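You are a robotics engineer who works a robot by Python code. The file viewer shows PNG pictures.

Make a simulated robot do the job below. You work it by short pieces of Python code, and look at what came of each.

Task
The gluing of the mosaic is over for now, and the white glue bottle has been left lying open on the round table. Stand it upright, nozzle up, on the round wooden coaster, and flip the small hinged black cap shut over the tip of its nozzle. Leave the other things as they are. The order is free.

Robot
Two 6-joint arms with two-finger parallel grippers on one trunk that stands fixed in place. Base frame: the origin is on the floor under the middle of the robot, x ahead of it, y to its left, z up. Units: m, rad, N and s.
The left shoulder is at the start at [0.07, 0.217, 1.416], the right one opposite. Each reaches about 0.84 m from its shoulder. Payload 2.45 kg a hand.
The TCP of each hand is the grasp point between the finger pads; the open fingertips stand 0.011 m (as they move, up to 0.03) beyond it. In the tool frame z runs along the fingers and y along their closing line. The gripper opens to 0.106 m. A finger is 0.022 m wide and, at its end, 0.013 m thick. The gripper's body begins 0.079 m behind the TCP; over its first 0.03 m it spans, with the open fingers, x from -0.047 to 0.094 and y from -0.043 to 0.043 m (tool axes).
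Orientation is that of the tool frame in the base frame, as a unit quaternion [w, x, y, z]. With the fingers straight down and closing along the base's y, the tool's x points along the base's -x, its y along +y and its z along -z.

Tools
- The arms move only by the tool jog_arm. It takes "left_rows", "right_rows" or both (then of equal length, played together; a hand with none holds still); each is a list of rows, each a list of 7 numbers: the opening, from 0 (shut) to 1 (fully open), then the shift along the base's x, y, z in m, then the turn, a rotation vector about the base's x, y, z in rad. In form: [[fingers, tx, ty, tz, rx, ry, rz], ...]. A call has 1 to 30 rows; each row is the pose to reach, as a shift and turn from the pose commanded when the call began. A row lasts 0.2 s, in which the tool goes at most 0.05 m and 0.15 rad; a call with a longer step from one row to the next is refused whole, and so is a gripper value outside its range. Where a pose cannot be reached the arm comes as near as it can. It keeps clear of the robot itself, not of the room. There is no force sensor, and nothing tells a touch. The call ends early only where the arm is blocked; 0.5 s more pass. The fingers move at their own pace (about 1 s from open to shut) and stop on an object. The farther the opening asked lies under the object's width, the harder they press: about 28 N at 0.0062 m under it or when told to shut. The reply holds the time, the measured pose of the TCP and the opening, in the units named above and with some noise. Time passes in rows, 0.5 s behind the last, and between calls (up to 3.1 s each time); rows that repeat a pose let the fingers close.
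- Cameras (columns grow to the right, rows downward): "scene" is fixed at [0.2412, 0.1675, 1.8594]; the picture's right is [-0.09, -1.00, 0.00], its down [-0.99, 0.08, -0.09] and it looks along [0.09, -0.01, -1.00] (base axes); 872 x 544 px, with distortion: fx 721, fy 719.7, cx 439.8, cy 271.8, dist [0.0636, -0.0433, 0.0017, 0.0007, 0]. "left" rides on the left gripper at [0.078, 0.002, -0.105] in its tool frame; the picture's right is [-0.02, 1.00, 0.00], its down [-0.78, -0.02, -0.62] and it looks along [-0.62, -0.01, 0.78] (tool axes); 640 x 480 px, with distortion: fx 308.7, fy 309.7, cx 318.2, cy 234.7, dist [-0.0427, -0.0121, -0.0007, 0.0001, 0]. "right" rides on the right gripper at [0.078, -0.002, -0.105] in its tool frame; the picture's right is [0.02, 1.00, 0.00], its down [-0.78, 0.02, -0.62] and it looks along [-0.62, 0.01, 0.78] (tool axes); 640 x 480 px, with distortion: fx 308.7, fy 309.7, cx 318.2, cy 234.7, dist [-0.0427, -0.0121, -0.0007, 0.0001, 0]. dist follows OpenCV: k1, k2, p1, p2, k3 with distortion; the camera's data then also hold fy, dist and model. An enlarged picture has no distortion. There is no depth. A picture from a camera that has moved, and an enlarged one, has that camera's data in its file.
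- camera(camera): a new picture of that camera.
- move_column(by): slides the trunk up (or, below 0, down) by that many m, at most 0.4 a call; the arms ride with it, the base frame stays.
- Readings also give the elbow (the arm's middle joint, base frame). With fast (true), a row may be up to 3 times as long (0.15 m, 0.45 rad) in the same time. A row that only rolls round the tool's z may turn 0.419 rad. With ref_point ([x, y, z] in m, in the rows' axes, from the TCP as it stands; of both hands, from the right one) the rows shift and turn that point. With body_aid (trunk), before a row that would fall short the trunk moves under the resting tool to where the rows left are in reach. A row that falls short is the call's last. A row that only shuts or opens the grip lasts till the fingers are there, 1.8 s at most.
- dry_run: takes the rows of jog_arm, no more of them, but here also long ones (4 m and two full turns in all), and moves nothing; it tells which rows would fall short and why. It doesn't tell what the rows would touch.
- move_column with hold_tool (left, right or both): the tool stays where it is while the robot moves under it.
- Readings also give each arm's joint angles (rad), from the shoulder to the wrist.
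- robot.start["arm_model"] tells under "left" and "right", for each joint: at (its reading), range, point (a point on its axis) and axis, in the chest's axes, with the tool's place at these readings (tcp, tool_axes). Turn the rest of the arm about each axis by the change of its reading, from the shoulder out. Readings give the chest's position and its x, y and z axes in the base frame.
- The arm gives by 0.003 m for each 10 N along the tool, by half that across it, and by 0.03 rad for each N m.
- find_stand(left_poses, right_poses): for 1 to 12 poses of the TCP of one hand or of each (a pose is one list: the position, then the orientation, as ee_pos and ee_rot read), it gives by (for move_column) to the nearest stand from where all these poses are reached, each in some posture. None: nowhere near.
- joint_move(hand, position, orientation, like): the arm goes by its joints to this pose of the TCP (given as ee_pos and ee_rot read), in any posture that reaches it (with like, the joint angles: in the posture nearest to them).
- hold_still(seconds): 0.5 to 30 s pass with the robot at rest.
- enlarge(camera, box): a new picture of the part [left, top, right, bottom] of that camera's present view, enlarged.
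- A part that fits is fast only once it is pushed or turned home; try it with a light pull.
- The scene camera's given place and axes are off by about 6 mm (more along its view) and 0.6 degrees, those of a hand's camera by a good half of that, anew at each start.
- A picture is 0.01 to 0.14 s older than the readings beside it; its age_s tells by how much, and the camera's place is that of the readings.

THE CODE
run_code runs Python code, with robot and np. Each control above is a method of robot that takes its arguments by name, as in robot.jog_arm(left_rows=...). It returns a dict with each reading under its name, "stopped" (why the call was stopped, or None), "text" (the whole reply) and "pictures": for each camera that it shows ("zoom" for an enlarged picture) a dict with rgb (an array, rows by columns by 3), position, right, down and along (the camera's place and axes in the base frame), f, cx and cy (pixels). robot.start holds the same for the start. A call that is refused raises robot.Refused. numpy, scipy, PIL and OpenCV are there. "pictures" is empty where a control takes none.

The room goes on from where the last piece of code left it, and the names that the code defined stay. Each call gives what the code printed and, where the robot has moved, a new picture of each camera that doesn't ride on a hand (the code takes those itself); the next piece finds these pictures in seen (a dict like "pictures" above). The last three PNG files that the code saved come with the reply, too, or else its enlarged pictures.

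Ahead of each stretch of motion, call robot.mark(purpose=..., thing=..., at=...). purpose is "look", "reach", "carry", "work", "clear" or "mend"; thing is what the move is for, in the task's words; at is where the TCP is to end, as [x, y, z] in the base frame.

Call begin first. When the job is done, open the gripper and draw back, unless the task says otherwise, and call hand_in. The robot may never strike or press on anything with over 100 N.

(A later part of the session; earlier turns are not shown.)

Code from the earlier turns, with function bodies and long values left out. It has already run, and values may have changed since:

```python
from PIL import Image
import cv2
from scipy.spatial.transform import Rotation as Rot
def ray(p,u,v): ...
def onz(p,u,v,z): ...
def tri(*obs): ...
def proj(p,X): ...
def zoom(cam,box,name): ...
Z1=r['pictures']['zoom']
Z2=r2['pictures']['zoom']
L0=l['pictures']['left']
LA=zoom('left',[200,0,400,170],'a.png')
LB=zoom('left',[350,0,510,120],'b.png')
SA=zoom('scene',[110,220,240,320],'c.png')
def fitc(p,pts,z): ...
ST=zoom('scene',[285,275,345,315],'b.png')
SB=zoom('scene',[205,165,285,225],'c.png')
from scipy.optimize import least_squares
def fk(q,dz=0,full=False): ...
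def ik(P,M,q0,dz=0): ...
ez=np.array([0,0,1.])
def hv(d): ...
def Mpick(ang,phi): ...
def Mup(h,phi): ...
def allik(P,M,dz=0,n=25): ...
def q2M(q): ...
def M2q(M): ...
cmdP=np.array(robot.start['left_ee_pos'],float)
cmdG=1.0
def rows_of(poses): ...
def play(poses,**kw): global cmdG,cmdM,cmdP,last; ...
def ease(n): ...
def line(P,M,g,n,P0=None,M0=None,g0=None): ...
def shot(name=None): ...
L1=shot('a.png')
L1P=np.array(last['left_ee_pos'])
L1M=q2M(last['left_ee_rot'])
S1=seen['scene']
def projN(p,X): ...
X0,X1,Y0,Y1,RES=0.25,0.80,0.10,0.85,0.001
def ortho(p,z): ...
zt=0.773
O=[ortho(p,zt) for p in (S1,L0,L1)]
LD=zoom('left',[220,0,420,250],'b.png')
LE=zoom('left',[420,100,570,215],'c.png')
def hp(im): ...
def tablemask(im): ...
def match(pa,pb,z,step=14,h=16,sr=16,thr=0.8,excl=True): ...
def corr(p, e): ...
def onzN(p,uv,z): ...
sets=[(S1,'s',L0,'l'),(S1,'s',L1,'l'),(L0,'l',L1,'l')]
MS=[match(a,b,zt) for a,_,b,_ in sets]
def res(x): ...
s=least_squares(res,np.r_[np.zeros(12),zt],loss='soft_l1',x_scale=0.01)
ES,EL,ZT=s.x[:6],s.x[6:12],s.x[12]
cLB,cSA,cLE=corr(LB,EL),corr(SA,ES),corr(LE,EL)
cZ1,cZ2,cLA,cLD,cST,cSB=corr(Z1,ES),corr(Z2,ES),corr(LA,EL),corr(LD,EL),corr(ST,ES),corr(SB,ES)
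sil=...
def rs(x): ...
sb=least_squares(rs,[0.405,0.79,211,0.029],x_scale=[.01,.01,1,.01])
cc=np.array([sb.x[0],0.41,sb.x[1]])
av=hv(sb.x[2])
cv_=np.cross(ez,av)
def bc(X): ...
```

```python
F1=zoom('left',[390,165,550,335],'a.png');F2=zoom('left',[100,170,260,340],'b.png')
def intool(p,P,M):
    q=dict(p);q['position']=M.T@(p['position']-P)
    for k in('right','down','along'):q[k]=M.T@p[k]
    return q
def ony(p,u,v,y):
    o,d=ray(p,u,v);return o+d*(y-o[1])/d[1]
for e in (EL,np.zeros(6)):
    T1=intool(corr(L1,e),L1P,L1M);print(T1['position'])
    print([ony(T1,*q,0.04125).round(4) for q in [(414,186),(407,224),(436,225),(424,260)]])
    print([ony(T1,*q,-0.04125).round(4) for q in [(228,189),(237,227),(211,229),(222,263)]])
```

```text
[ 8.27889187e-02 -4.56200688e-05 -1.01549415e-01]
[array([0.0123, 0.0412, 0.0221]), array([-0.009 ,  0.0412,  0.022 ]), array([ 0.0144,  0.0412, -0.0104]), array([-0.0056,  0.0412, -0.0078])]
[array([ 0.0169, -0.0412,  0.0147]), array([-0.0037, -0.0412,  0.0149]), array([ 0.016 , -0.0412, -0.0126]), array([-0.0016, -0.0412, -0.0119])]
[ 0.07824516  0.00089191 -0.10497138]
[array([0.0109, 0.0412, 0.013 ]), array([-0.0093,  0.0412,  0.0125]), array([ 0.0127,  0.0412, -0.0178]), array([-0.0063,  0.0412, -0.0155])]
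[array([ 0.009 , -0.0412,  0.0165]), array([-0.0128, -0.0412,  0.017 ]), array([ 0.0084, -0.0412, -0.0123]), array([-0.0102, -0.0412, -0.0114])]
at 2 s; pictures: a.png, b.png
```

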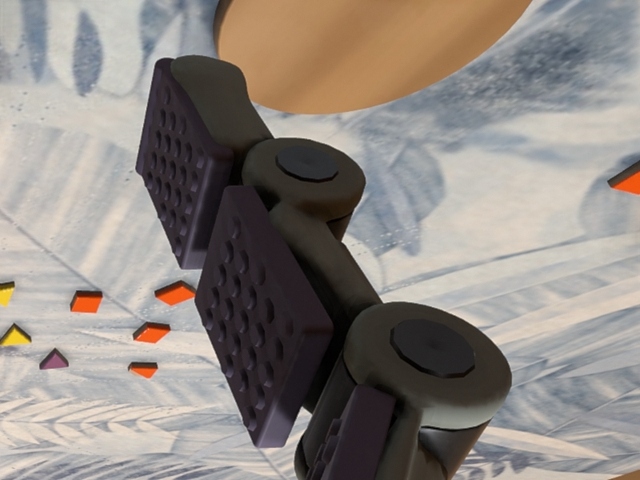

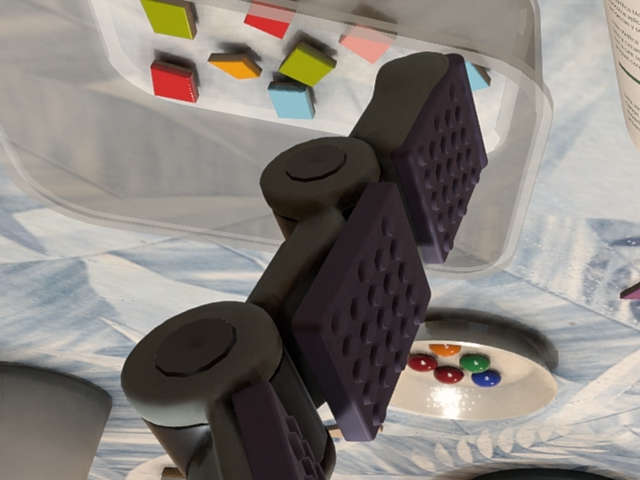

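```python
fing=[(F1,L1P,L1M,+0.04125,[(158,60),(136,168),(214,160),(185,266)]),(F2,L1P,L1M,-0.04125,[(459,56),(488,164),(405,157),(443,261)])]
def res2(x):
    e={'s':x[0:6],'l':x[6:12]};z=x[12];out=[]
    n={id(L0):x[16:22],id(L1):x[22:28],id(S1):np.zeros(6)}
    for (a,ka,b,kb),m in zip(sets,MS):
        A=onzN(corr(a,e[ka]+n[id(a)]),[u for u,v in m],z);pb=corr(b,e[kb]+n[id(b)])
        out.append(((projN(pb,A)-np.array([v for u,v in m]))/0.7).ravel())
    w,z1,z0=x[13:16]
    for p,P,M,y,uv in fing:
        T=intool(corr(p,e['l']),P,M)
        out.append(((projN(T,[[w,y,z1],[-w,y,z1],[w,y,z0],[-w,y,z0]])-np.array(uv))/4).ravel())
    out.append(x[:12]/np.r_[[.008]*3,.005,.005,.01,[.005]*3,[.003]*3])
    out.append(x[16:28]/np.tile([.0015]*3+[.0005]*3,2))
    return np.concatenate(out)
s2=least_squares(res2,np.r_[np.zeros(12),0.756,0.0105,0.015,-0.014,np.zeros(12)],loss='soft_l1',x_scale=0.01)
np.set_printoptions(suppress=True,linewidth=160)
print(s2.x.round(4),np.sqrt(np.diag(np.linalg.inv(s2.jac.T@s2.jac))).round(4)[:16]);print(s2.fun[-40:].round(1))
ES,EL,ZT=s2.x[:6],s2.x[6:12],s2.x[12];E0=EL+s2.x[16:22];E1=EL+s2.x[22:28]
cZ1,cZ2,cLA,cLD,cST,cSB=corr(Z1,ES),corr(Z2,ES),corr(LA,E0),corr(LD,E1),corr(ST,ES),corr(SB,ES)
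sil=[(cZ1,sil[0][1]),(cLA,sil[1][1]),(cLD,sil[2][1])]
sb=least_squares(rs,[0.405,0.79,211,0.029],x_scale=[.01,.01,1,.01]);print(sb.x,(sb.fun*1000).round(1))
cLB,cSA,cLE=corr(LB,E0),corr(SA,ES),corr(LE,E1)
for z in ZT+np.array([0.006,0.008]):
    print(round(z,4),fitc(cLB,[(352,14),(471,160),(280,368),(161,230),(430,285),(200,103),(190,325),(440,55)],z)[:2],fitc(cSA,[(325,84),(500,265),(320,442),(200,133),(450,135),(450,388),(200,400)],z)[:2],fitc(cLE,[(400,103),(541,200),(210,438),(68,330),(200,166),(420,370),(500,127),(300,118)],z)[:2])
```

```text
[-0.0109 -0.002   0.0034  0.011  -0.0104  0.0029  0.0019 -0.0064  0.0016  0.0001 -0.0007  0.0025  0.7606  0.0102  0.0156 -0.0109  0.0008  0.0004 -0.0003
  0.0003 -0.0007 -0.0002 -0.0005 -0.0011  0.0003 -0.0007  0.0002  0.0001] [0.003  0.0031 0.0042 0.0034 0.0034 0.0047 0.0018 0.0033 0.0029 0.0006 0.0018 0.0022 0.003  0.0004 0.0029 0.0029]
[ 0.7  0.2  1.1 -0.7 -1.1 -0.2 -1.   1.3 -0.1  0.2 -1.2 -1.1  1.7 -0.2  0.5  1.2 -1.4 -0.3  0.4  2.2 -2.1  0.3  0.4 -1.3  0.3  0.  -0.2  0.8  0.6  0.2 -0.2
  0.7 -1.4 -0.4 -0.3 -0.7  0.2 -1.4  0.5  0.2]
[  0.41268953   0.7889407  211.13079508   0.03114997] [ 0.3 -1.3 -1.8 -0.2  0.1 -0.9  0.1  0.8  0.9  1.1  0.9 -0.5 -0.5  0.1 -0.3 -0.   0.6  0.6]
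0.7666 (array([0.38172844, 0.58107215]), np.float64(0.05047628878133128)) (array([0.38035875, 0.5795692 ]), np.float64(0.05015955296093101)) (array([0.3817717, 0.5833077]), np.float64(0.05057517043918993))
0.7686 (array([0.38148685, 0.5804456 ]), np.float64(0.050243572475429925)) (array([0.3801212 , 0.57879188]), np.float64(0.05006758840886004)) (array([0.38097019, 0.58112896]), np.float64(0.05011350749349709))
at 2 s; pictures: none, as the robot has not moved
```

```python
Mg=Mpick(211.1,15)
G=np.array([0.4016,0.4029,0.797])
robot.mark(purpose='reach',thing='white glue bottle',at=G.tolist())
ps=line(G,Mg,0.75,6)
ps+=[(G,Mg,0.0545/0.106)]
play(ps)
L2=shot('a.png');L2P=np.array(last['left_ee_pos']);L2M=q2M(last['left_ee_rot'])
S2z=zoom('scene',[240,200,360,330],'b.png')
```

```text
stopped None t 5.8 pos [0.3975 0.4035 0.7962] err [-0.0041  0.0006 -0.0008] rot err [-0.0065  0.002  -0.0026] open 0.0595 q [-0.161, 0.415, 0.0, 1.368, 0.305, -0.993, 0.513] chest [0.0048, 0.0011, 1.4163]
at 6 s; pictures: scene, a.png, b.png
```

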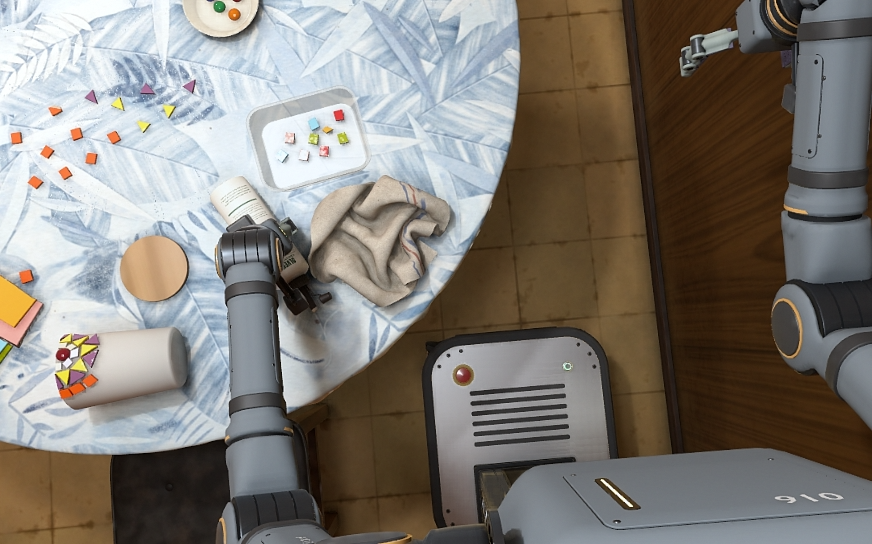

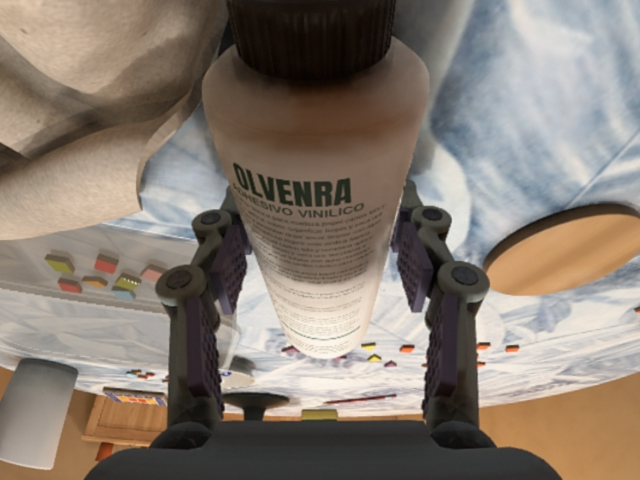

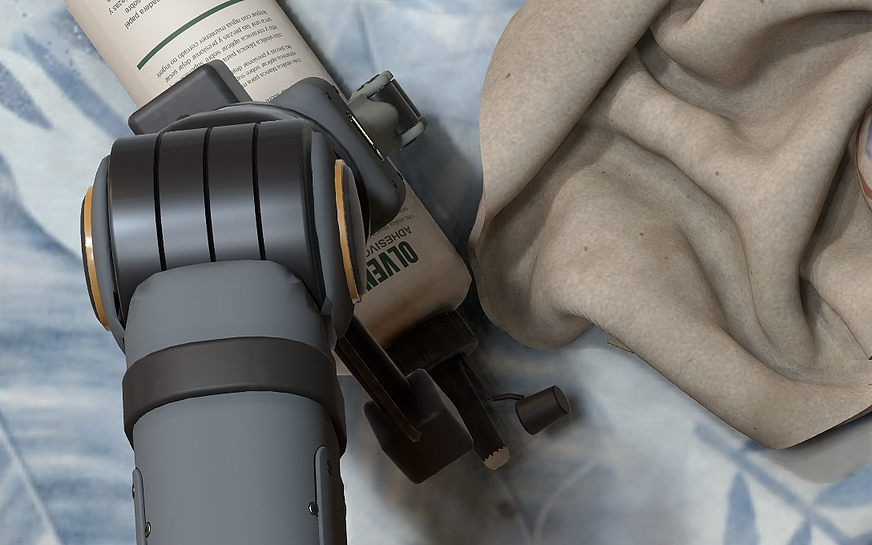

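```python
print(fk(last['left_joint angles'])[0], L2P)
for k in range(3):
    p=shot();print(p['position'],p['along'])
cc=np.array([sb.x[0],0.41,sb.x[1]]);av=hv(sb.x[2]);cv_=np.cross(ez,av)
cL2=corr(L2,EL)
for nm,p,q in [('LA',cLA,(405,417)),('LD',cLD,(322,453)),('L2',cL2,(322,358)),('SB',cSB,(290,130))]:
    o,d=ray(p,*q)
    # tangent to an edge rounded by 5 mm at the top of the base
    d2=np.array([d@av,d[2]]);d2/=np.linalg.norm(d2);n=np.array([d2[1],-d2[0]]);n*=np.sign(n[1]);o2=np.array([(o-cc)@av,o[2]-cc[2]])
    for rr_ in (0.003,0.006):
        s_=(n@o2-rr_-n[1]*(0.030-rr_))/n[0]-rr_;print(nm,rr_,round(s_,4),end='; ')
    print(bc(onz(p,*q,cc[2]+0.028)))
OFF=np.array([-0.003,0.0006,-0.001])
Pact=G+OFF
base_t=Mg.T@(cc-0.0855*av-Pact);ax_t=Mg.T@av;print(base_t,ax_t)
CO=np.array([0.381,0.5805,0.768])
Mp=Mup(65,15);Pp=CO-Mp@base_t-OFF;print('place',Pp)
def trap(n,a):
    v=np.minimum(np.minimum(np.arange(1,n+1)/a,1),np.arange(n,0,-1)/a);return np.cumsum(v)/v.sum()
N=28;Pe=Pp+[0,0,0.025]
rv=Rot.from_matrix(Mp@Mg.T).as_rotvec();print(np.linalg.norm(rv))
sr=np.r_[np.zeros(3),trap(22,4),np.ones(3)]
B=[G,G+[-0.01,0,0.24],Pe+[0.01,0,0.13],Pe]
tt=np.arange(1,N+1)/N;tt=0.75*tt+0.25*ease(N)
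carry=[((1-t)**3*B[0]+3*(1-t)**2*t*B[1]+3*(1-t)*t*t*B[2]+t**3*B[3],Rot.from_rotvec(rv*s_).as_matrix()@Mg,cmdG) for t,s_ in zip(tt,sr)]
q=np.array(last['left_joint angles'])
for P,M,g in carry:
    q,e=ik(P,M,q);b=P+M@base_t;a=M@ax_t
    print(P.round(3),'base',b.round(3),'low',round(b[2]-0.03*np.sqrt(max(0,1-a[2]**2)),3),'tip',(b+0.23*a).round(3),q.round(2),round(e,4))
print(robot.dry_run(left_rows=rows_of(carry))['text'])
```

```text
[0.3966357  0.40248359 0.79687882] [0.3975 0.4035 0.7962]
[0.3118 0.3513 0.8787] [ 0.6949  0.3986 -0.5985]
[0.3118 0.3513 0.8787] [ 0.6949  0.3986 -0.5985]
[0.3118 0.3513 0.8787] [ 0.6949  0.3986 -0.5985]
LA 0.003 -0.0865; LA 0.006 -0.0874; [-0.0863 -0.0004  0.028 ]
LD 0.003 -0.0933; LD 0.006 -0.0953; [-0.094  -0.0021  0.028 ]
L2 0.003 -0.1025; L2 0.006 -0.1051; [-0.1074  0.0023  0.028 ]
SB 0.003 -0.0888; SB 0.006 -0.0896; [-0.0886  0.0127  0.028 ]
[-0.09565595 -0.00166602  0.03293926] [ 0.96592569 -0.00053748 -0.25881901]
place [0.38252654 0.57279801 0.86992186]
2.7263194726558257
[0.401 0.403 0.816] base [0.488 0.454 0.809] low 0.779 tip [0.291 0.335 0.809] [-0.18  0.44  0.    1.44  0.32 -1.05  0.54] 0.0
[0.4   0.404 0.835] base [0.487 0.455 0.828] low 0.798 tip [0.29  0.336 0.828] [-0.2   0.48  0.    1.52  0.34 -1.1   0.57] 0.0
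[0.399 0.407 0.854] base [0.486 0.457 0.847] low 0.817 tip [0.29  0.338 0.847] [-0.23  0.52  0.    1.59  0.37 -1.14  0.6 ] 0.0
[0.398 0.41  0.872] base [0.487 0.458 0.865] low 0.835 tip [0.287 0.344 0.866] [-0.24  0.56  0.    1.65  0.39 -1.2   0.6 ] 0.0
[0.398 0.414 0.89 ] base [0.488 0.458 0.88 ] low 0.85 tip [0.283 0.354 0.886] [-0.23  0.59  0.    1.69  0.39 -1.28  0.57] 0.0
[0.397 0.419 0.907] base [0.49  0.457 0.894] low 0.864 tip [0.278 0.368 0.907] [-0.21  0.6   0.    1.72  0.36 -1.37  0.49] 0.0
[0.396 0.425 0.922] base [0.491 0.455 0.904] low 0.874 tip [0.273 0.386 0.928] [-0.18  0.59  0.    1.74  0.3  -1.48  0.37] 0.0
[0.396 0.432 0.936] base [0.492 0.454 0.913] low 0.883 tip [0.27  0.404 0.949] [-0.14  0.57  0.    1.75  0.23 -1.57  0.25] 0.0
[0.395 0.44  0.948] base [0.491 0.454 0.919] low 0.89 tip [0.269 0.424 0.97 ] [-0.11  0.55  0.    1.76  0.15 -1.65  0.11] 0.0
[0.394 0.448 0.959] base [0.489 0.455 0.923] low 0.895 tip [0.269 0.443 0.99 ] [-0.09  0.53  0.    1.76  0.06 -1.7  -0.03] 0.0
[0.394 0.457 0.968] base [0.485 0.458 0.925] low 0.897 tip [0.271 0.462 1.009] [-0.08  0.5   0.    1.76 -0.04 -1.73 -0.18] 0.0
[0.393 0.467 0.976] base [0.481 0.462 0.926] low 0.899 tip [0.275 0.481 1.026] [-0.07  0.48  0.    1.75 -0.13 -1.75 -0.32] 0.0
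[0.393 0.477 0.981] base [0.476 0.468 0.924] low 0.898 tip [0.28  0.498 1.042] [-0.07  0.47  0.    1.74 -0.23 -1.74 -0.45] 0.0
[0.392 0.488 0.985] base [0.469 0.474 0.921] low 0.896 tip [0.287 0.515 1.055] [-0.08  0.45  0.    1.73 -0.32 -1.71 -0.58] 0.0
[0.392 0.498 0.986] base [0.462 0.482 0.916] low 0.893 tip [0.295 0.53  1.067] [-0.1   0.44  0.    1.72 -0.4  -1.67 -0.7 ] 0.0
[0.391 0.508 0.986] base [0.454 0.491 0.909] low 0.888 tip [0.305 0.544 1.076] [-0.12  0.44  0.    1.71 -0.48 -1.62 -0.8 ] 0.0
[0.39  0.518 0.985] base [0.445 0.5   0.902] low 0.883 tip [0.315 0.555 1.083] [-0.14  0.43  0.    1.69 -0.55 -1.56 -0.9 ] 0.0
[0.39  0.528 0.981] base [0.436 0.51  0.893] low 0.877 tip [0.326 0.564 1.088] [-0.17  0.43  0.    1.67 -0.62 -1.49 -0.98] 0.0
[0.389 0.536 0.976] base [0.427 0.521 0.884] low 0.87 tip [0.337 0.571 1.09 ] [-0.2   0.43  0.    1.64 -0.69 -1.41 -1.05] 0.0
[0.389 0.544 0.97 ] base [0.418 0.532 0.874] low 0.864 tip [0.349 0.575 1.089] [-0.23  0.44  0.    1.61 -0.76 -1.33 -1.11] 0.0
[0.388 0.551 0.963] base [0.409 0.543 0.864] low 0.857 tip [0.36  0.577 1.087] [-0.26  0.44  0.    1.58 -0.83 -1.24 -1.16] 0.0
[0.387 0.557 0.955] base [0.4   0.555 0.855] low 0.85 tip [0.372 0.577 1.082] [-0.29  0.44  0.    1.54 -0.91 -1.16 -1.2 ] 0.0
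[0.386 0.562 0.946] base [0.393 0.564 0.845] low 0.843 tip [0.38  0.576 1.074] [-0.3   0.45  0.    1.49 -0.97 -1.08 -1.21] 0.0
[0.386 0.566 0.936] base [0.389 0.572 0.835] low 0.834 tip [0.384 0.575 1.065] [-0.31  0.45  0.    1.44 -1.03 -1.03 -1.21] 0.0
[0.385 0.569 0.926] base [0.386 0.576 0.825] low 0.825 tip [0.386 0.576 1.055] [-0.3   0.44  0.    1.39 -1.08 -0.99 -1.19] 0.0
[0.384 0.571 0.916] base [0.386 0.578 0.815] low 0.815 tip [0.385 0.578 1.045] [-0.28  0.42  0.    1.34 -1.11 -0.97 -1.16] 0.0
[0.383 0.572 0.905] base [0.385 0.58  0.804] low 0.804 tip [0.385 0.58  1.034] [-0.25  0.41  0.    1.29 -1.15 -0.95 -1.12] 0.0
[0.383 0.573 0.895] base [0.384 0.58  0.794] low 0.794 tip [0.384 0.58  1.024] [-0.23  0.39  0.    1.23 -1.19 -0.94 -1.09] 0.0
every row is in reach
at 6 s; pictures: scene
```

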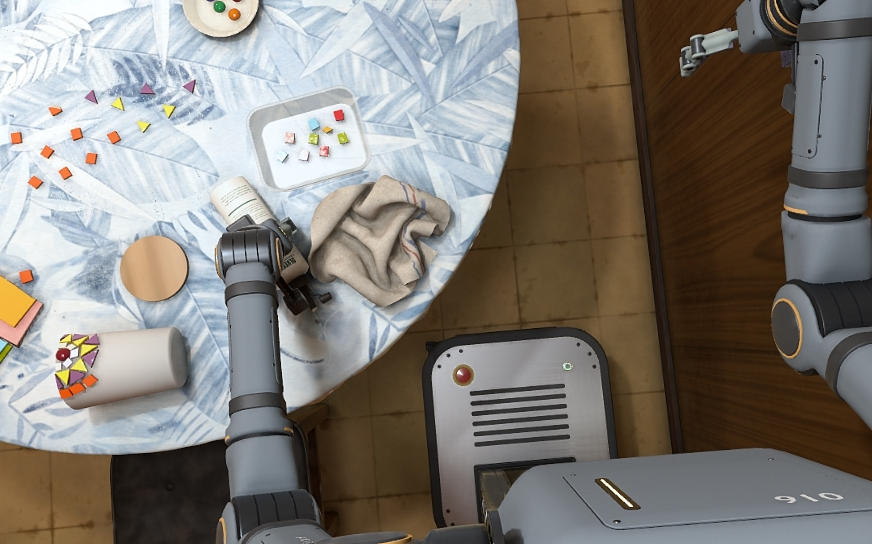

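```python
B=[G,G+[-0.01,0,0.21],Pe+[0.005,0,0.09],Pe]
carry=[((1-t)**3*B[0]+3*(1-t)**2*t*B[1]+3*(1-t)*t*t*B[2]+t**3*B[3],Rot.from_rotvec(rv*s_).as_matrix()@Mg,cmdG) for t,s_ in zip(tt,sr)]
robot.mark(purpose='carry',thing='white glue bottle',at=Pp.tolist())
play(carry)
L3=shot('a.png');L3P=np.array(last['left_ee_pos']);L3M=q2M(last['left_ee_rot'])
S3z=zoom('scene',[40,200,240,340],'b.png')
print(fk(last['left_joint angles'])[0])
```

```text
stopped None t 12.0 pos [0.378  0.5741 0.8949] err [-0.0045  0.0013 -0.    ] rot err [-0.0013 -0.0006 -0.0026] open 0.0595 q [-0.253, 0.4, 0.0, 1.253, -1.183, -0.942, -1.082] chest [0.0045, 0.0015, 1.4163]
[0.3781384  0.57221465 0.8969421 ]
at 12 s; pictures: scene, a.png, b.png
```

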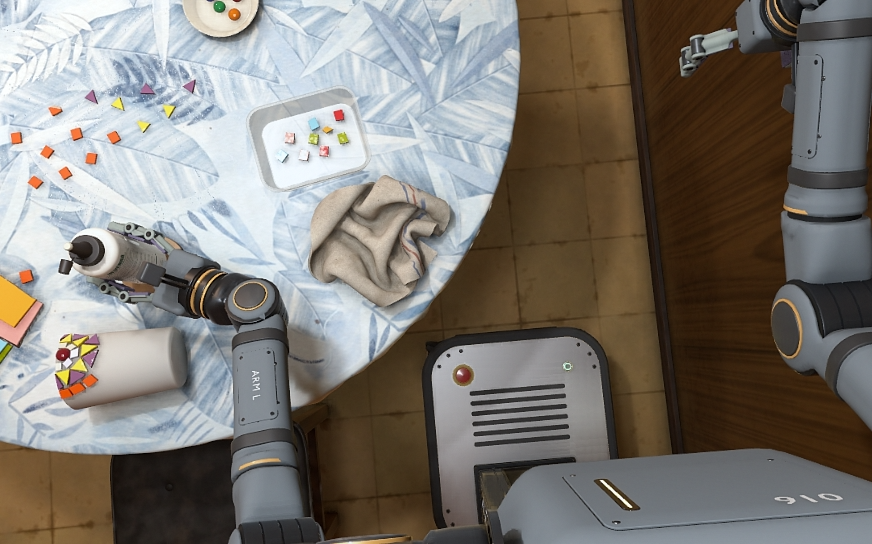

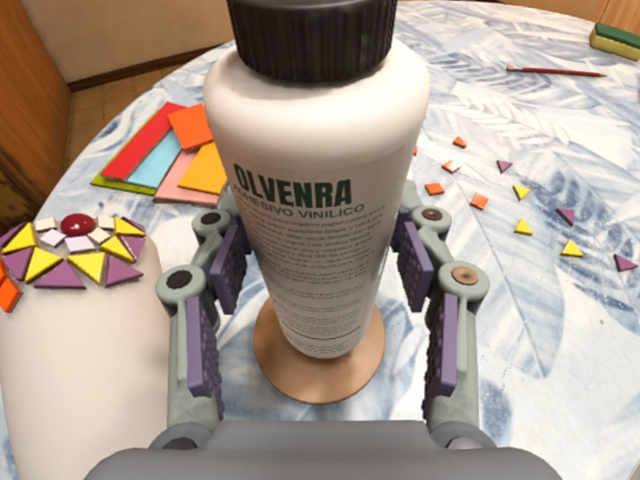

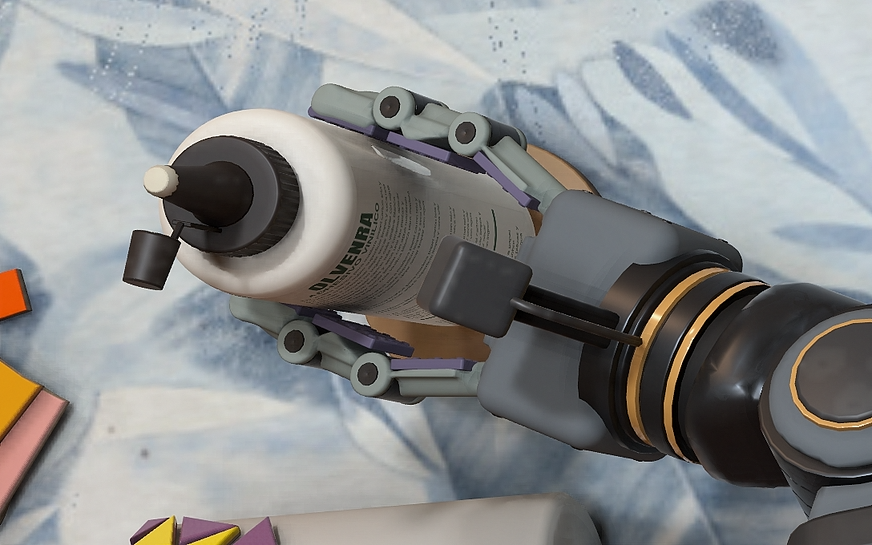

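```python
LF=zoom('left',[235,285,405,415],'a.png')
S3c=zoom('scene',[45,220,125,285],'b.png')
m3=match(corr(S1,ES),corr(L3,EL),ZT);print(len(m3))
if m3:
    A=onzN(corr(S1,ES),[u for u,v in m3],ZT)
    for z in ZT+np.array([-0.004,-0.002,0,0.002,0.004]):
        Bq=onzN(corr(L3,EL),[v for u,v in m3],z);print(round(z,4),np.median(Bq-A,0).round(4),np.median(np.abs(Bq-A-np.median(Bq-A,0)),0).round(5))
```

```text
150
0.7566 [-0.0012  0.0002 -0.004 ] [0.00024 0.00033 0.     ]
0.7586 [-0.0038 -0.0008 -0.002 ] [0.0004  0.00028 0.     ]
0.7606 [-0.0066 -0.0017  0.    ] [0.00074 0.00079 0.     ]
0.7626 [-0.0095 -0.0026  0.002 ] [0.00111 0.00141 0.     ]
0.7646 [-0.0123 -0.0035  0.004 ] [0.00152 0.00206 0.     ]
at 12 s; pictures: a.png, b.png
```

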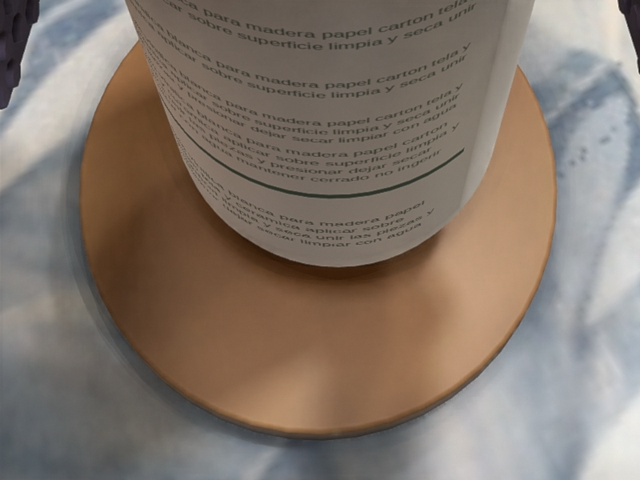

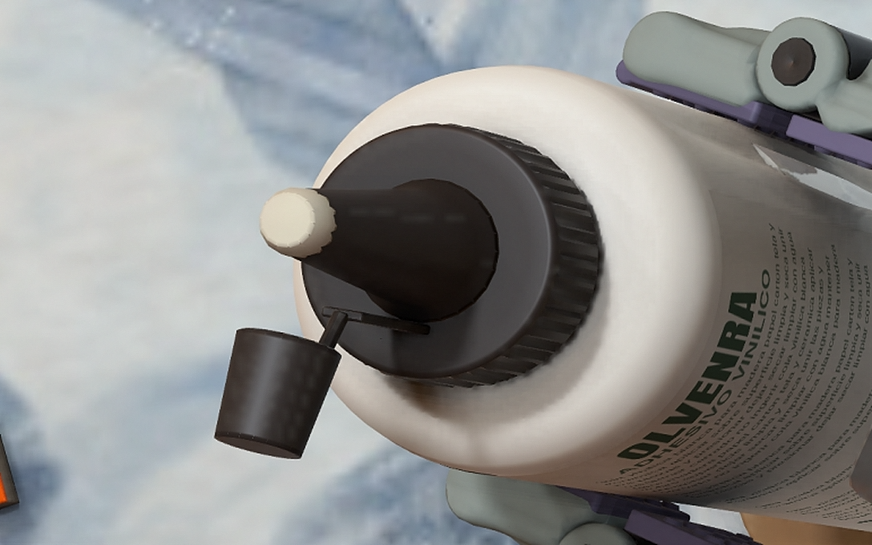

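```python
views={'S':(S1,'s'),'L0':(L0,'l'),'L1':(L1,'l'),'L3':(L3,'l')}
links=[('S','L0',MS[0]),('S','L1',MS[1]),('L0','L1',MS[2]),('S','L3',m3),('L0','L3',match(corr(L0,EL),corr(L3,EL),0.757))]
print([len(l_[2]) for l_ in links])
def solve():
    names=[k for k in views if k!='S']
    def un(x):
        e={'s':x[0:6],'l':x[6:12]};E={'S':e['s']}
        for i,k in enumerate(names): E[k]=e['l']+x[16+6*i:22+6*i]
        return e,E
    def f(x):
        e,E=un(x);z=x[12];out=[];C={k:corr(views[k][0],E[k]) for k in views}
        for a,b,m in links:
            if not m: continue
            A=onzN(C[a],[u for u,v in m],z);out.append(((projN(C[b],A)-np.array([v for u,v in m]))/0.7).ravel())
        w,z1,z0=x[13:16]
        for p,P,M,y,uv in fing:
            T=intool(corr(p,e['l']),P,M)
            out.append(((projN(T,[[w,y,z1],[-w,y,z1],[w,y,z0],[-w,y,z0]])-np.array(uv))/4).ravel())
        out.append(x[:12]/np.r_[[.008]*3,.005,.005,.01,[.005]*3,[.003]*3])
        out.append(x[16:]/np.tile([.002]*3+[.0006]*3,len(names)))
        return np.concatenate(out)
    s=least_squares(f,np.r_[np.zeros(12),0.758,0.0105,0.015,-0.014,np.zeros(6*len(names))],loss='soft_l1',x_scale=0.01)
    print(s.x[:16].round(4));print(s.x[16:].round(4).reshape(-1,6));print(np.sqrt(np.diag(np.linalg.inv(s.jac.T@s.jac))).round(4)[:16])
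    e,E=un(s.x);return e['s'],e['l'],s.x[12],E
ES,EL,ZT,EV=solve()
cLF=corr(LF,EV['L3'])
for z in ZT+np.array([0.004,0.006,0.008,0.010]):
    print(round(z,4),fitc(cLF,[(81,190),(110,80),(110,315),(200,403),(320,433),(450,395),(530,300),(556,190),(530,90)],z)[:2],fitc(corr(LE,EV['L1']),[(400,103),(541,200),(210,438),(68,330),(200,166),(420,370),(500,127),(300,118)],z)[:2],fitc(corr(SA,ES),[(325,84),(500,265),(320,442),(200,133),(450,135),(450,388),(200,400)],z)[:2])
# bottle axis in hand: silhouettes of L3 + scene
cL3=corr(L3,EV['L3']);cS3=corr(S3z,ES)
print('stripe now',tri((cLF,464,151),(cS3,491,205)))
cZ1,cLA,cLD,cSB=corr(Z1,ES),corr(LA,EV['L0']),corr(LD,EV['L1']),corr(SB,ES)
sil=[(cZ1,sil[0][1]),(cLA,sil[1][1]),(cLD,sil[2][1])]
sb=least_squares(rs,[0.405,0.79,211,0.029],x_scale=[.01,.01,1,.01]);print(sb.x)
cc=np.array([sb.x[0],0.41,sb.x[1]]);av=hv(sb.x[2]);cv_=np.cross(ez,av)
st=tri((cLA,397,323),(cZ1,272,179),(cLD,361,384));print('stripe lying',st,bc(st[0]))
for nm,p,q in [('LA',cLA,(405,417)),('LD',cLD,(322,453)),('L2',corr(L2,EL),(322,358)),('SB',cSB,(290,130))]:
    print(nm,[bc(onz(p,*q,cc[2]+h_))[0] for h_ in (0.028,0.031,0.034)])
```

```text
[283, 48, 122, 150, 74]
[-0.01   -0.0013  0.0016  0.0104 -0.0093  0.0033  0.0011 -0.0054  0.0005  0.0002 -0.0028  0.0041  0.7571  0.0104  0.0187 -0.0079]
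[[ 0.0009  0.0004 -0.0009  0.0009 -0.0008 -0.0002]
 [ 0.0004 -0.0007  0.     -0.0004 -0.0001  0.0002]
 [-0.0003  0.0003  0.0007  0.0003 -0.0001 -0.0003]]
[0.0024 0.0024 0.002  0.0028 0.0026 0.0034 0.0014 0.0014 0.002  0.0004 0.0006 0.0012 0.0017 0.0004 0.0012 0.0012]
0.7611 (array([0.38072918, 0.5809826 ]), np.float64(0.05071158704687629)) (array([0.38208248, 0.58651466]), np.float64(0.05115942065101446)) (array([0.38009369, 0.58135435]), np.float64(0.05037367702884323))
0.7631 (array([0.38046944, 0.5803325 ]), np.float64(0.050281238362233395)) (array([0.38128501, 0.5843353 ]), np.float64(0.05069789194464881)) (array([0.37985594, 0.58057874]), np.float64(0.05028174566315527))
0.7651 (array([0.3802097, 0.5796824]), np.float64(0.049850889677573194)) (array([0.38048754, 0.58215593]), np.float64(0.050236363238284426)) (array([0.3796182 , 0.57980314]), np.float64(0.050189814297463796))
0.7671 (array([0.37994997, 0.57903231]), np.float64(0.04942054099292723)) (array([0.37969007, 0.57997656]), np.float64(0.049774834531918)) (array([0.37938045, 0.57902753]), np.float64(0.05009788293177601))
stripe now (array([0.39397277, 0.55185811, 0.82806626]), [0.0005, 0.0005])
[  0.41146252   0.78555497 211.23445748   0.03122404]
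stripe lying (array([0.44225496, 0.45160675, 0.81173944]), [0.001, 0.0015, 0.0006]) [-0.0479 -0.0196  0.0262]
LA [np.float64(-0.0878), np.float64(-0.0868), np.float64(-0.0857)]
LD [np.float64(-0.0956), np.float64(-0.0916), np.float64(-0.0875)]
L2 [np.float64(-0.112), np.float64(-0.1008), np.float64(-0.0896)]
SB [np.float64(-0.0902), np.float64(-0.0891), np.float64(-0.0881)]
at 12 s; pictures: none, as the robot has not moved
```

```python
Pd=cmdP+np.array([-0.001,-0.001,-0.0295])
robot.mark(purpose='carry',thing='white glue bottle',at=Pd.tolist())
play(line(Pd,Mp,cmdG,5))
L4=shot('a.png');L4P=np.array(last['left_ee_pos']);L4M=q2M(last['left_ee_rot'])
LG=zoom('left',[235,285,405,415],'b.png')
S4c=zoom('scene',[55,220,135,285],'c.png')
print(fk(last['left_joint angles'])[0])
def shift(pa,pb,box):
    a=cv2.cvtColor(pa['rgb'],cv2.COLOR_RGB2GRAY).astype(np.float32)[box[1]:box[3],box[0]:box[2]];b=cv2.cvtColor(pb['rgb'],cv2.COLOR_RGB2GRAY).astype(np.float32)[box[1]:box[3],box[0]:box[2]]
    return cv2.phaseCorrelate(a,b,cv2.createHanningWindow(a.shape[::-1],cv2.CV_32F))
print(shift(L3,L4,[240,150,390,240]),shift(LF,LG,[200,50,440,250]))
```

```text
stopped None t 13.6 pos [0.3805 0.573  0.8725] err [-0.001   0.0012  0.0071] rot err [ 0.0126  0.003  -0.007 ] open 0.0595 q [-0.178, 0.36, 0.0, 1.094, -1.3, -0.909, -0.984] chest [0.0017, 0.0006, 1.416]
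[0.37966422 0.57291765 0.87255665]
((0.673007836497149, -2.017455576794383), 0.9666686231825087) ((-0.5811863432186328, 1.8060441853338034), 0.9160448344548543)
at 14 s; pictures: scene, a.png, b.png, c.png
```

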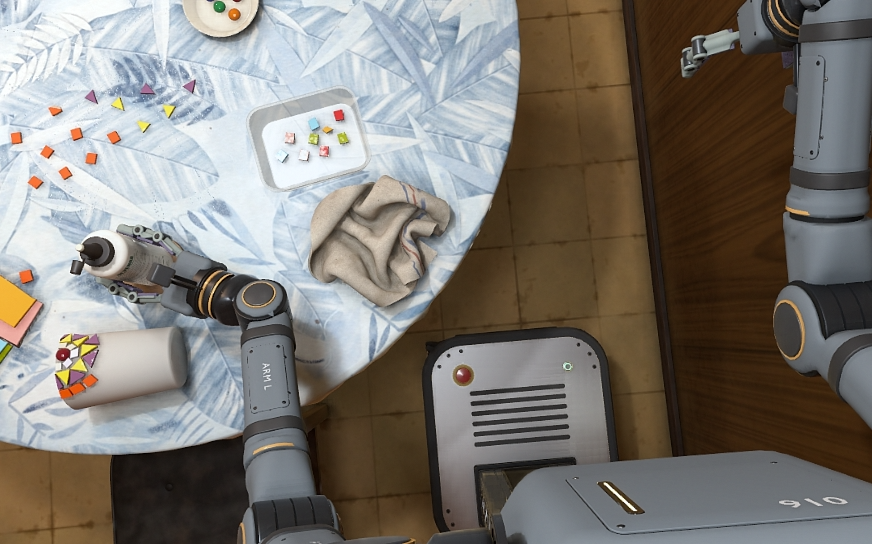

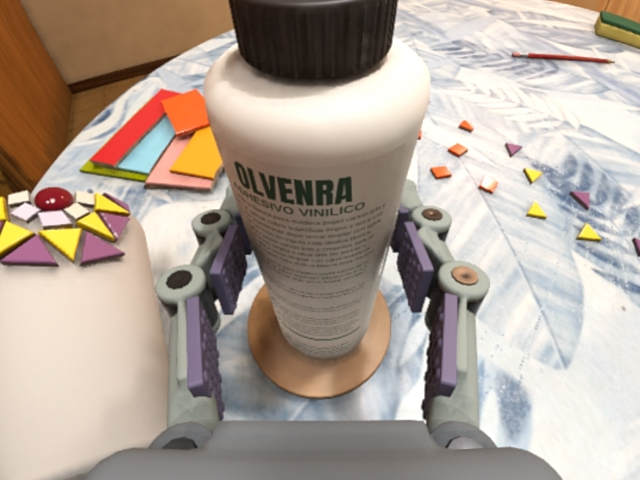

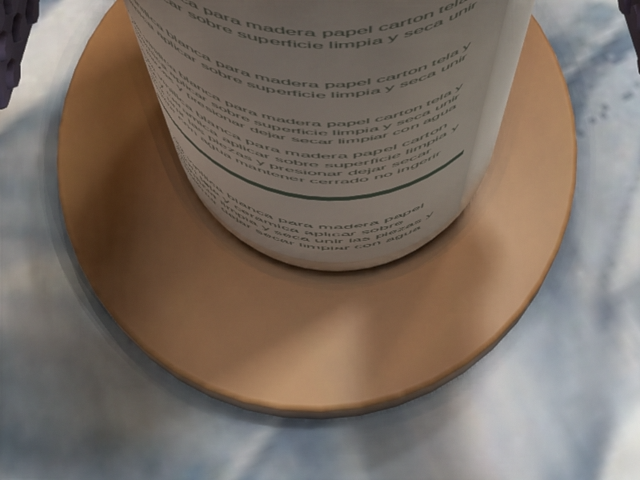

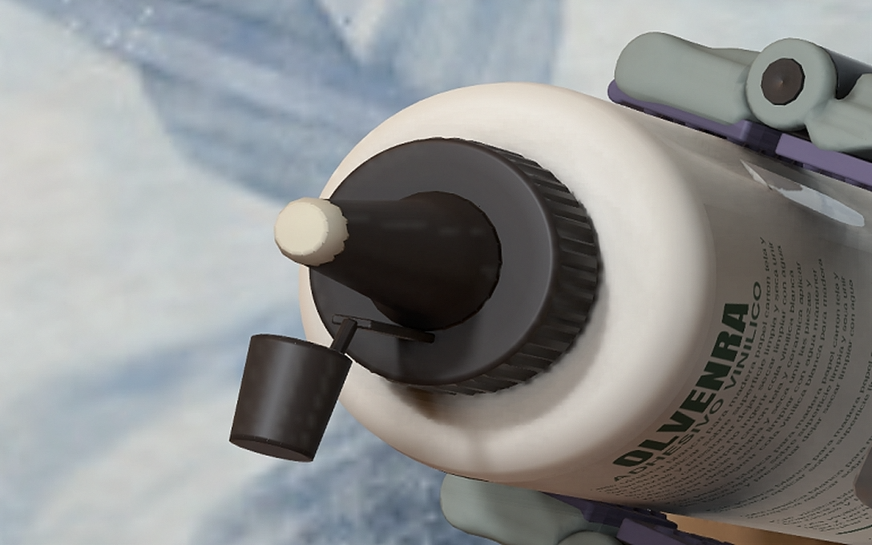

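```python
OFF=np.array([-0.004,0.0008,0.0])
AX=np.array([0.384,0.581]);HZ=0.9815;HD=71.
Mf=Mup(HD,0)
Pu=np.r_[AX,HZ-0.014]-0.013*hv(HD)-OFF
P1=cmdP+[0.001,0,0.007]
rel=[(P1,Mp,cmdG),(P1,Mp,0.76),(P1,Mp,0.76)]
up=line(Pu,Mf,0.76,7,P0=P1,M0=Mp,g0=0.76)
print(robot.dry_run(left_rows=rows_of(rel+up))['text'])
robot.mark(purpose='clear',thing='white glue bottle',at=P1.tolist())
play(rel[:2])
L5=shot('a.png')
print(shift(L4,L5,[240,150,390,240]))
if last['left_opening']>0.075:
    robot.mark(purpose='reach',thing='small hinged black cap',at=Pu.tolist())
    play(line(Pu,Mf,0.76,7))
L6=shot('a.png');L6P=np.array(last['left_ee_pos']);L6M=q2M(last['left_ee_rot'])
LH=zoom('left',[220,120,420,270],'b.png')
S6c=zoom('scene',[45,215,145,295],'c.png')
```

```text
every row is in reach
stopped None t 14.8 pos [0.3792 0.5714 0.8747] err [-0.0033 -0.0004  0.0023] rot err [ 0.0026  0.0037 -0.0026] open 0.0802 q [-0.197, 0.363, 0.0, 1.129, -1.272, -0.913, -1.005] chest [0.004, 0.0015, 1.4163]
((-0.309952168337432, -0.627126827050823), 1.047056398179796)
stopped None t 16.7 pos [0.3796 0.5688 0.9695] err [-0.0042  0.0009  0.002 ] rot err [-0.002   0.0003 -0.    ] open 0.0802 q [-0.237, 0.372, 0.0, 1.328, -1.367, -1.189, -1.066] chest [0.004, 0.0014, 1.4164]
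at 17 s; pictures: scene, a.png, b.png, c.png
```

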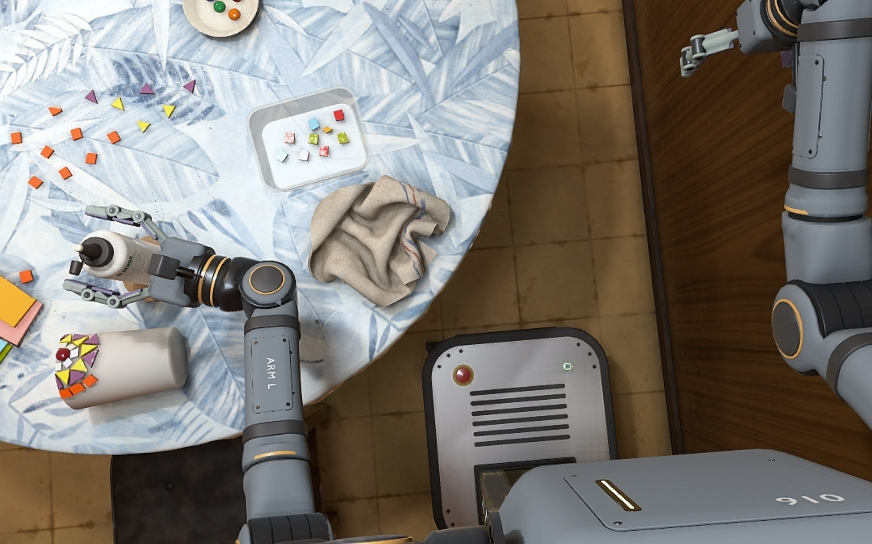

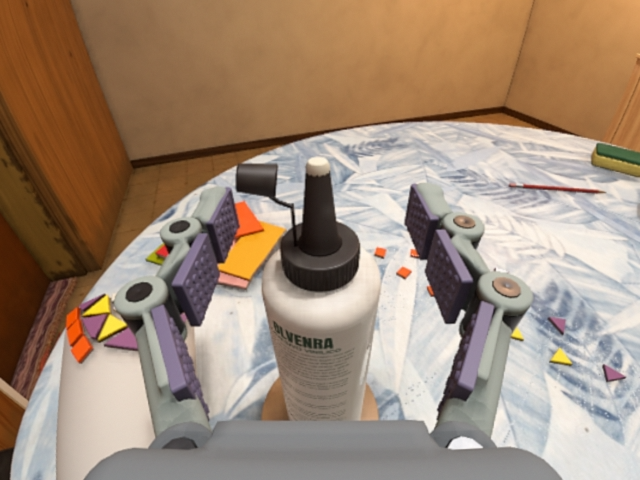

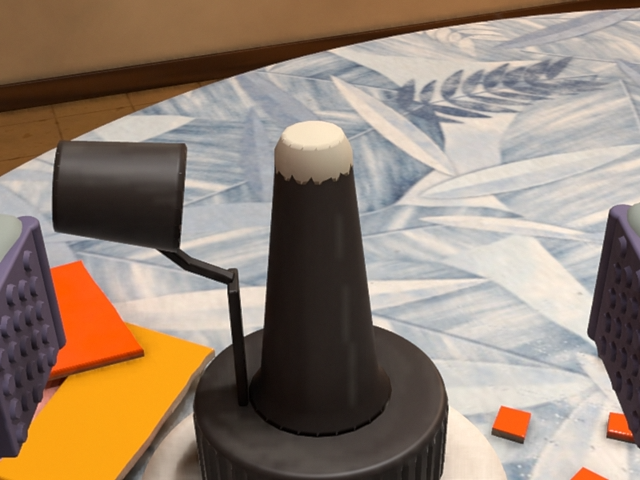

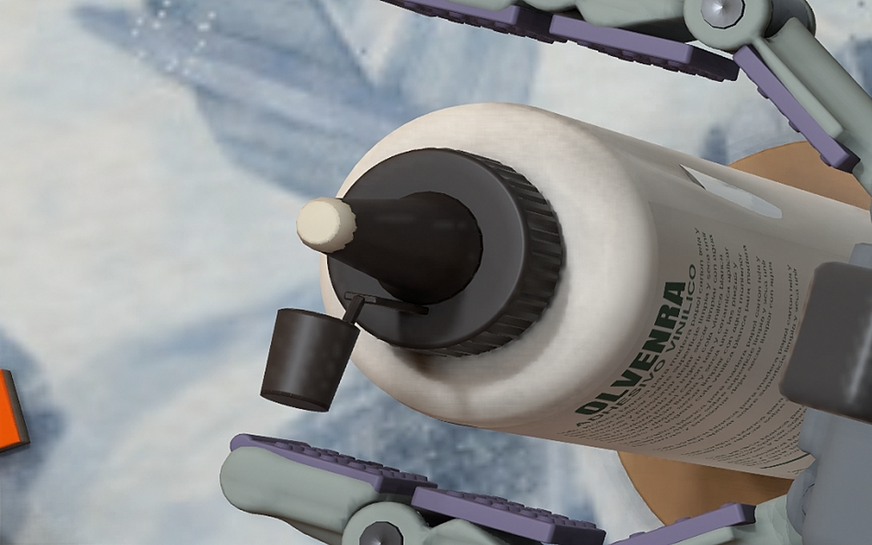

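```python
cLH=corr(LH,EL);cS6=corr(S6c,ES)
def tl(X,P=None,M=None):
    P=L6P if P is None else P;M=L6M if M is None else M
    return (M.T@(X-P)).round(4)
for nm,a,b in [('tip',(313,134),(319,224)),('hinge',(234,275),(360,299)),('post base',(243,402),(420,310)),('cap top c',(56,188),(295,401)),('cap top upper',(60,143),(270,396)),('cap rim upper',(186,145),(290,308)),('collar top c',(321,396),(427,246)),('pad tip corner',(33,218),(236,437))]:
    X,e=tri((cLH,*a),(cS6,*b));print(nm,X.round(4),e,'tool',tl(X))
TH=intool(cLH,L6P,L6M)
def onplane(p,u,v,k,val):
    o,d=ray(p,u,v);return (o+d*(val-o[k])/d[k]).round(4)
print('pad corners',onplane(TH,36,218,1,-0.0401),onplane(TH,65,343,1,-0.0401),onplane(TH,611,207,1,0.0401),onplane(TH,588,335,1,0.0401))
for zz in (0.010,0.014,0.018):
    print(zz,'collar w',onplane(TH,195,405,2,zz),onplane(TH,447,398,2,zz),'tip',onplane(TH,313,134,2,zz),'hinge',onplane(TH,234,275,2,zz))
```

```text
tip [0.3835 0.5776 0.9968] [0.0008, 0.0008] tool [0.0273 0.0008 0.0095]
hinge [0.3726 0.58   0.9779] [0.0006, 0.0006] tool [ 0.0084 -0.0103  0.0083]
post base [0.3723 0.5794 0.9567] [0.0008, 0.0008] tool [-0.0128 -0.0103  0.0077]
cap top c [0.3532 0.5853 0.992 ] [0.001, 0.001] tool [ 0.0225 -0.0304  0.0069]
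cap top upper [0.3543 0.5874 0.9966] [0.0005, 0.0005] tool [ 0.0271 -0.0299  0.0093]
cap rim upper [0.3693 0.584  0.9952] [0.0009, 0.0009] tool [ 0.0257 -0.0147  0.011 ]
collar top c [0.3841 0.5786 0.9548] [0.001, 0.001] tool [-0.0147  0.0011  0.0108]
pad tip corner [0.3494 0.6022 0.9795] [0.0007, 0.0007] tool [ 0.0101 -0.0394  0.0217]
pad corners [ 0.0092 -0.0401  0.0229] [-0.0133 -0.0401  0.0231] [0.0116 0.0401 0.0186] [-0.0099  0.0401  0.0183]
0.01 collar w [-0.0153 -0.0185  0.01  ] [-0.0147  0.0185  0.01  ] tip [ 0.0271 -0.      0.01  ] hinge [ 0.0072 -0.0111  0.01  ]
0.014 collar w [-0.0187 -0.0193  0.014 ] [-0.0181  0.0191  0.014 ] tip [ 0.0252 -0.0001  0.014 ] hinge [ 0.0047 -0.0115  0.014 ]
0.018 collar w [-0.0221 -0.02    0.018 ] [-0.0215  0.0197  0.018 ] tip [ 0.0234 -0.0002  0.018 ] hinge [ 0.0021 -0.012   0.018 ]
at 17 s; pictures: none, as the robot has not moved
```

```python
Pb=cmdP.copy();hd=hv(HD);ysh=Mf[:,1]*0.0004
steps=[(0.067,0.003,0.003),(0.054,0.004,0.005),(0.054,0.009,0.005),(0.054,0.014,0.005),(0.050,0.019,0.005),(0.046,0.023,0.005),(0.041,0.027,0.005),(0.036,0.030,0.005),(0.031,0.032,0.005),(0.026,0.033,0.005)]
ps=[(Pb+ez*(zt_-0.003)-hd*bk+ysh,Mf,(w+0.0004)/0.106) for w,zt_,bk in steps]
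robot.mark(purpose='work',thing='small hinged black cap',at=(ps[-1][0]+OFF).tolist())
play(ps)
L7=shot('a.png');L7P=np.array(last['left_ee_pos']);L7M=q2M(last['left_ee_rot'])
LI=zoom('left',[240,160,400,280],'b.png')
S7c=zoom('scene',[45,215,145,295],'c.png')
```

```text
stopped None t 19.0 pos [0.3806 0.563  0.9992] err [-0.0019 -0.0001  0.0017] rot err [ 0.0007  0.0039 -0.002 ] open 0.0264 q [-0.297, 0.405, 0.0, 1.477, -1.297, -1.227, -1.168] chest [0.0039, 0.0014, 1.4164]
at 19 s; pictures: scene, a.png, b.png, c.png
```

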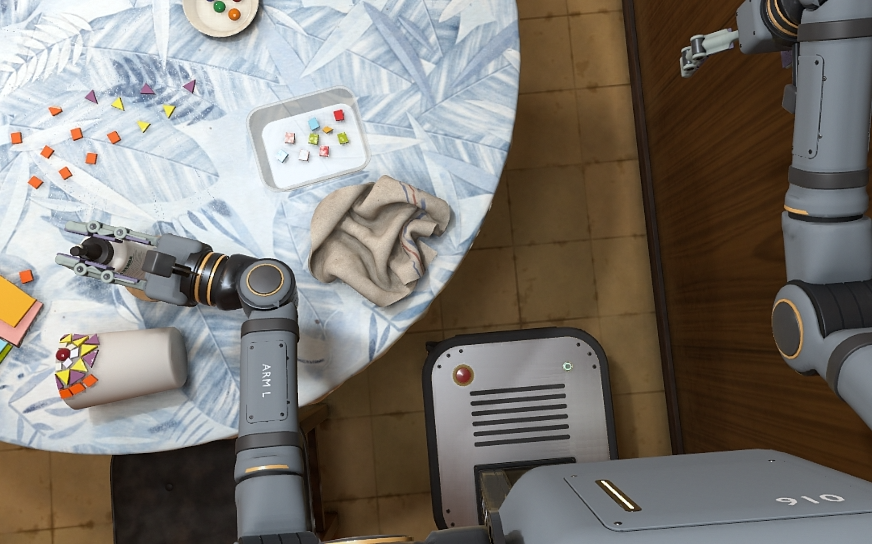

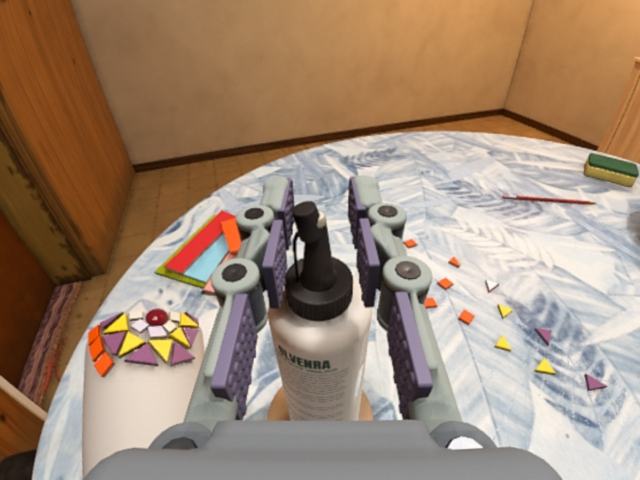

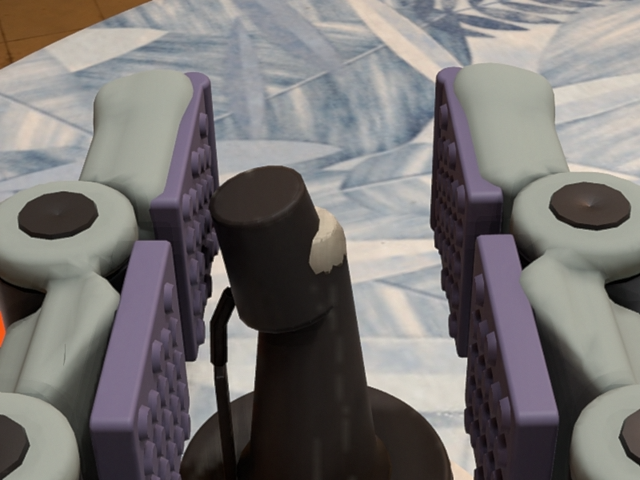

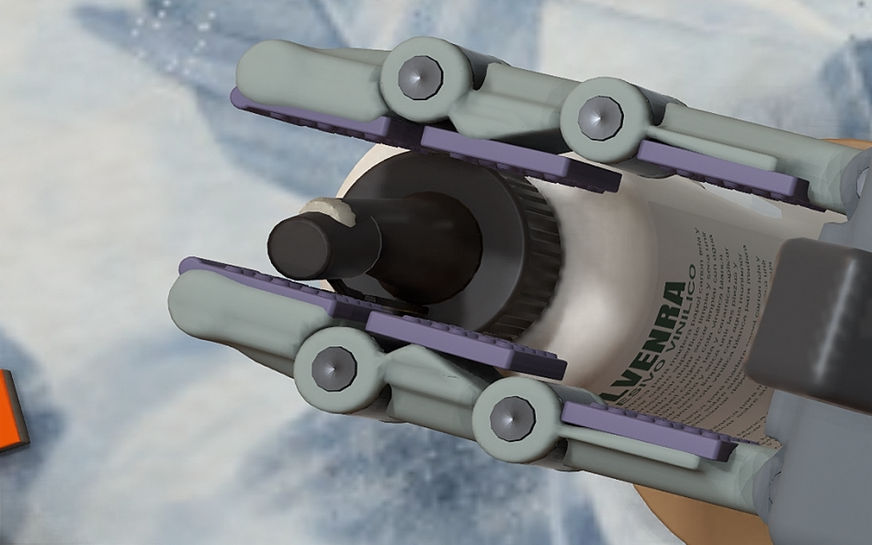

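```python
TI=intool(corr(LI,EL),L7P,L7M)
zz=0.0148
for nm,q in [('cone L',(256,365)),('cone R',(360,365)),('tip R',(346,235)),('cap top c',(258,196)),('cap top L',(214,208)),('cap top R',(303,180)),('rim L',(238,312)),('rim R',(330,305)),('hinge',(219,362)),('strap top',(228,290)),('collar L',(181,475)),('collar R',(452,475))]:
    print(nm,onplane(TI,*q,2,zz))
for nm,q in [('L tip top',(207,76)),('R tip top',(439,71)),('L base top',(180,205)),('R base top',(472,200))]:
    print(nm,onplane(TI,*q,0,0.0104))
for nm,q in [('L base bot',(195,357)),('R base bot',(460,353))]:
    print(nm,onplane(TI,*q,0,-0.0104))
print(tl(np.array([0.3835,0.5776,0.9968]),L7P,L7M), fk(last['left_joint angles'])[0])
print(shift(S6c,S7c,[610,200,720,290]))
```

```text
cone L [-0.0247 -0.0076  0.0148]
cone R [-0.025   0.0054  0.0148]
tip R [-0.005   0.0039  0.0148]
cap top c [ 0.0006 -0.006   0.0148]
cap top L [-0.0009 -0.011   0.0148]
cap top R [ 0.0026 -0.0008  0.0148]
rim L [-0.0161 -0.0093  0.0148]
rim R [-0.0153  0.0018  0.0148]
hinge [-0.0241 -0.0122  0.0148]
strap top [-0.0127 -0.0103  0.0148]
collar L [-0.0442 -0.0188  0.0148]
collar R [-0.045   0.0178  0.0148]
L tip top [ 0.0104 -0.0117  0.0249]
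R tip top [0.0104 0.0147 0.0249]
L base top [ 0.0104 -0.0124 -0.0013]
R base top [ 0.0104  0.0159 -0.0014]
L base bot [-0.0104 -0.0128  0.0001]
R base bot [-0.0104  0.0159  0.    ]
[-0.0024 -0.002   0.0147] [0.3780245  0.56231671 0.998865  ]
((0.047957366275134916, -0.038175092305088754), 0.8965288043022156)
at 19 s; pictures: none, as the robot has not moved
```

```python
Pc=cmdP-Mf[:,1]*0.0023+ez*0.001
ps=[(cmdP+(Pc-cmdP)*s_,Mf,w/0.106) for s_,w in [(0.6,0.0222),(1,0.0182),(1,0.0142),(1,0.0102)]]
robot.mark(purpose='work',thing='small hinged black cap',at=(Pc+OFF).tolist())
play(ps)
L8=shot('a.png');L8P=np.array(last['left_ee_pos']);L8M=q2M(last['left_ee_rot'])
LJ=zoom('left',[260,180,380,270],'b.png')
S8c=zoom('scene',[45,215,145,295],'c.png')
print(shift(S6c,S8c,[610,200,720,290]))
```

```text
stopped None t 20.7 pos [0.3782 0.5634 0.9997] err [-0.0021 -0.0004  0.0012] rot err [0.0015 0.0028 0.0012] open 0.0123 q [-0.305, 0.412, 0.0, 1.487, -1.29, -1.23, -1.168] chest [0.0038, 0.0011, 1.4164]
((2.0731115714281643, -1.0908061749831717), 0.508156183913902)
at 21 s; pictures: scene, a.png, b.png, c.png
```

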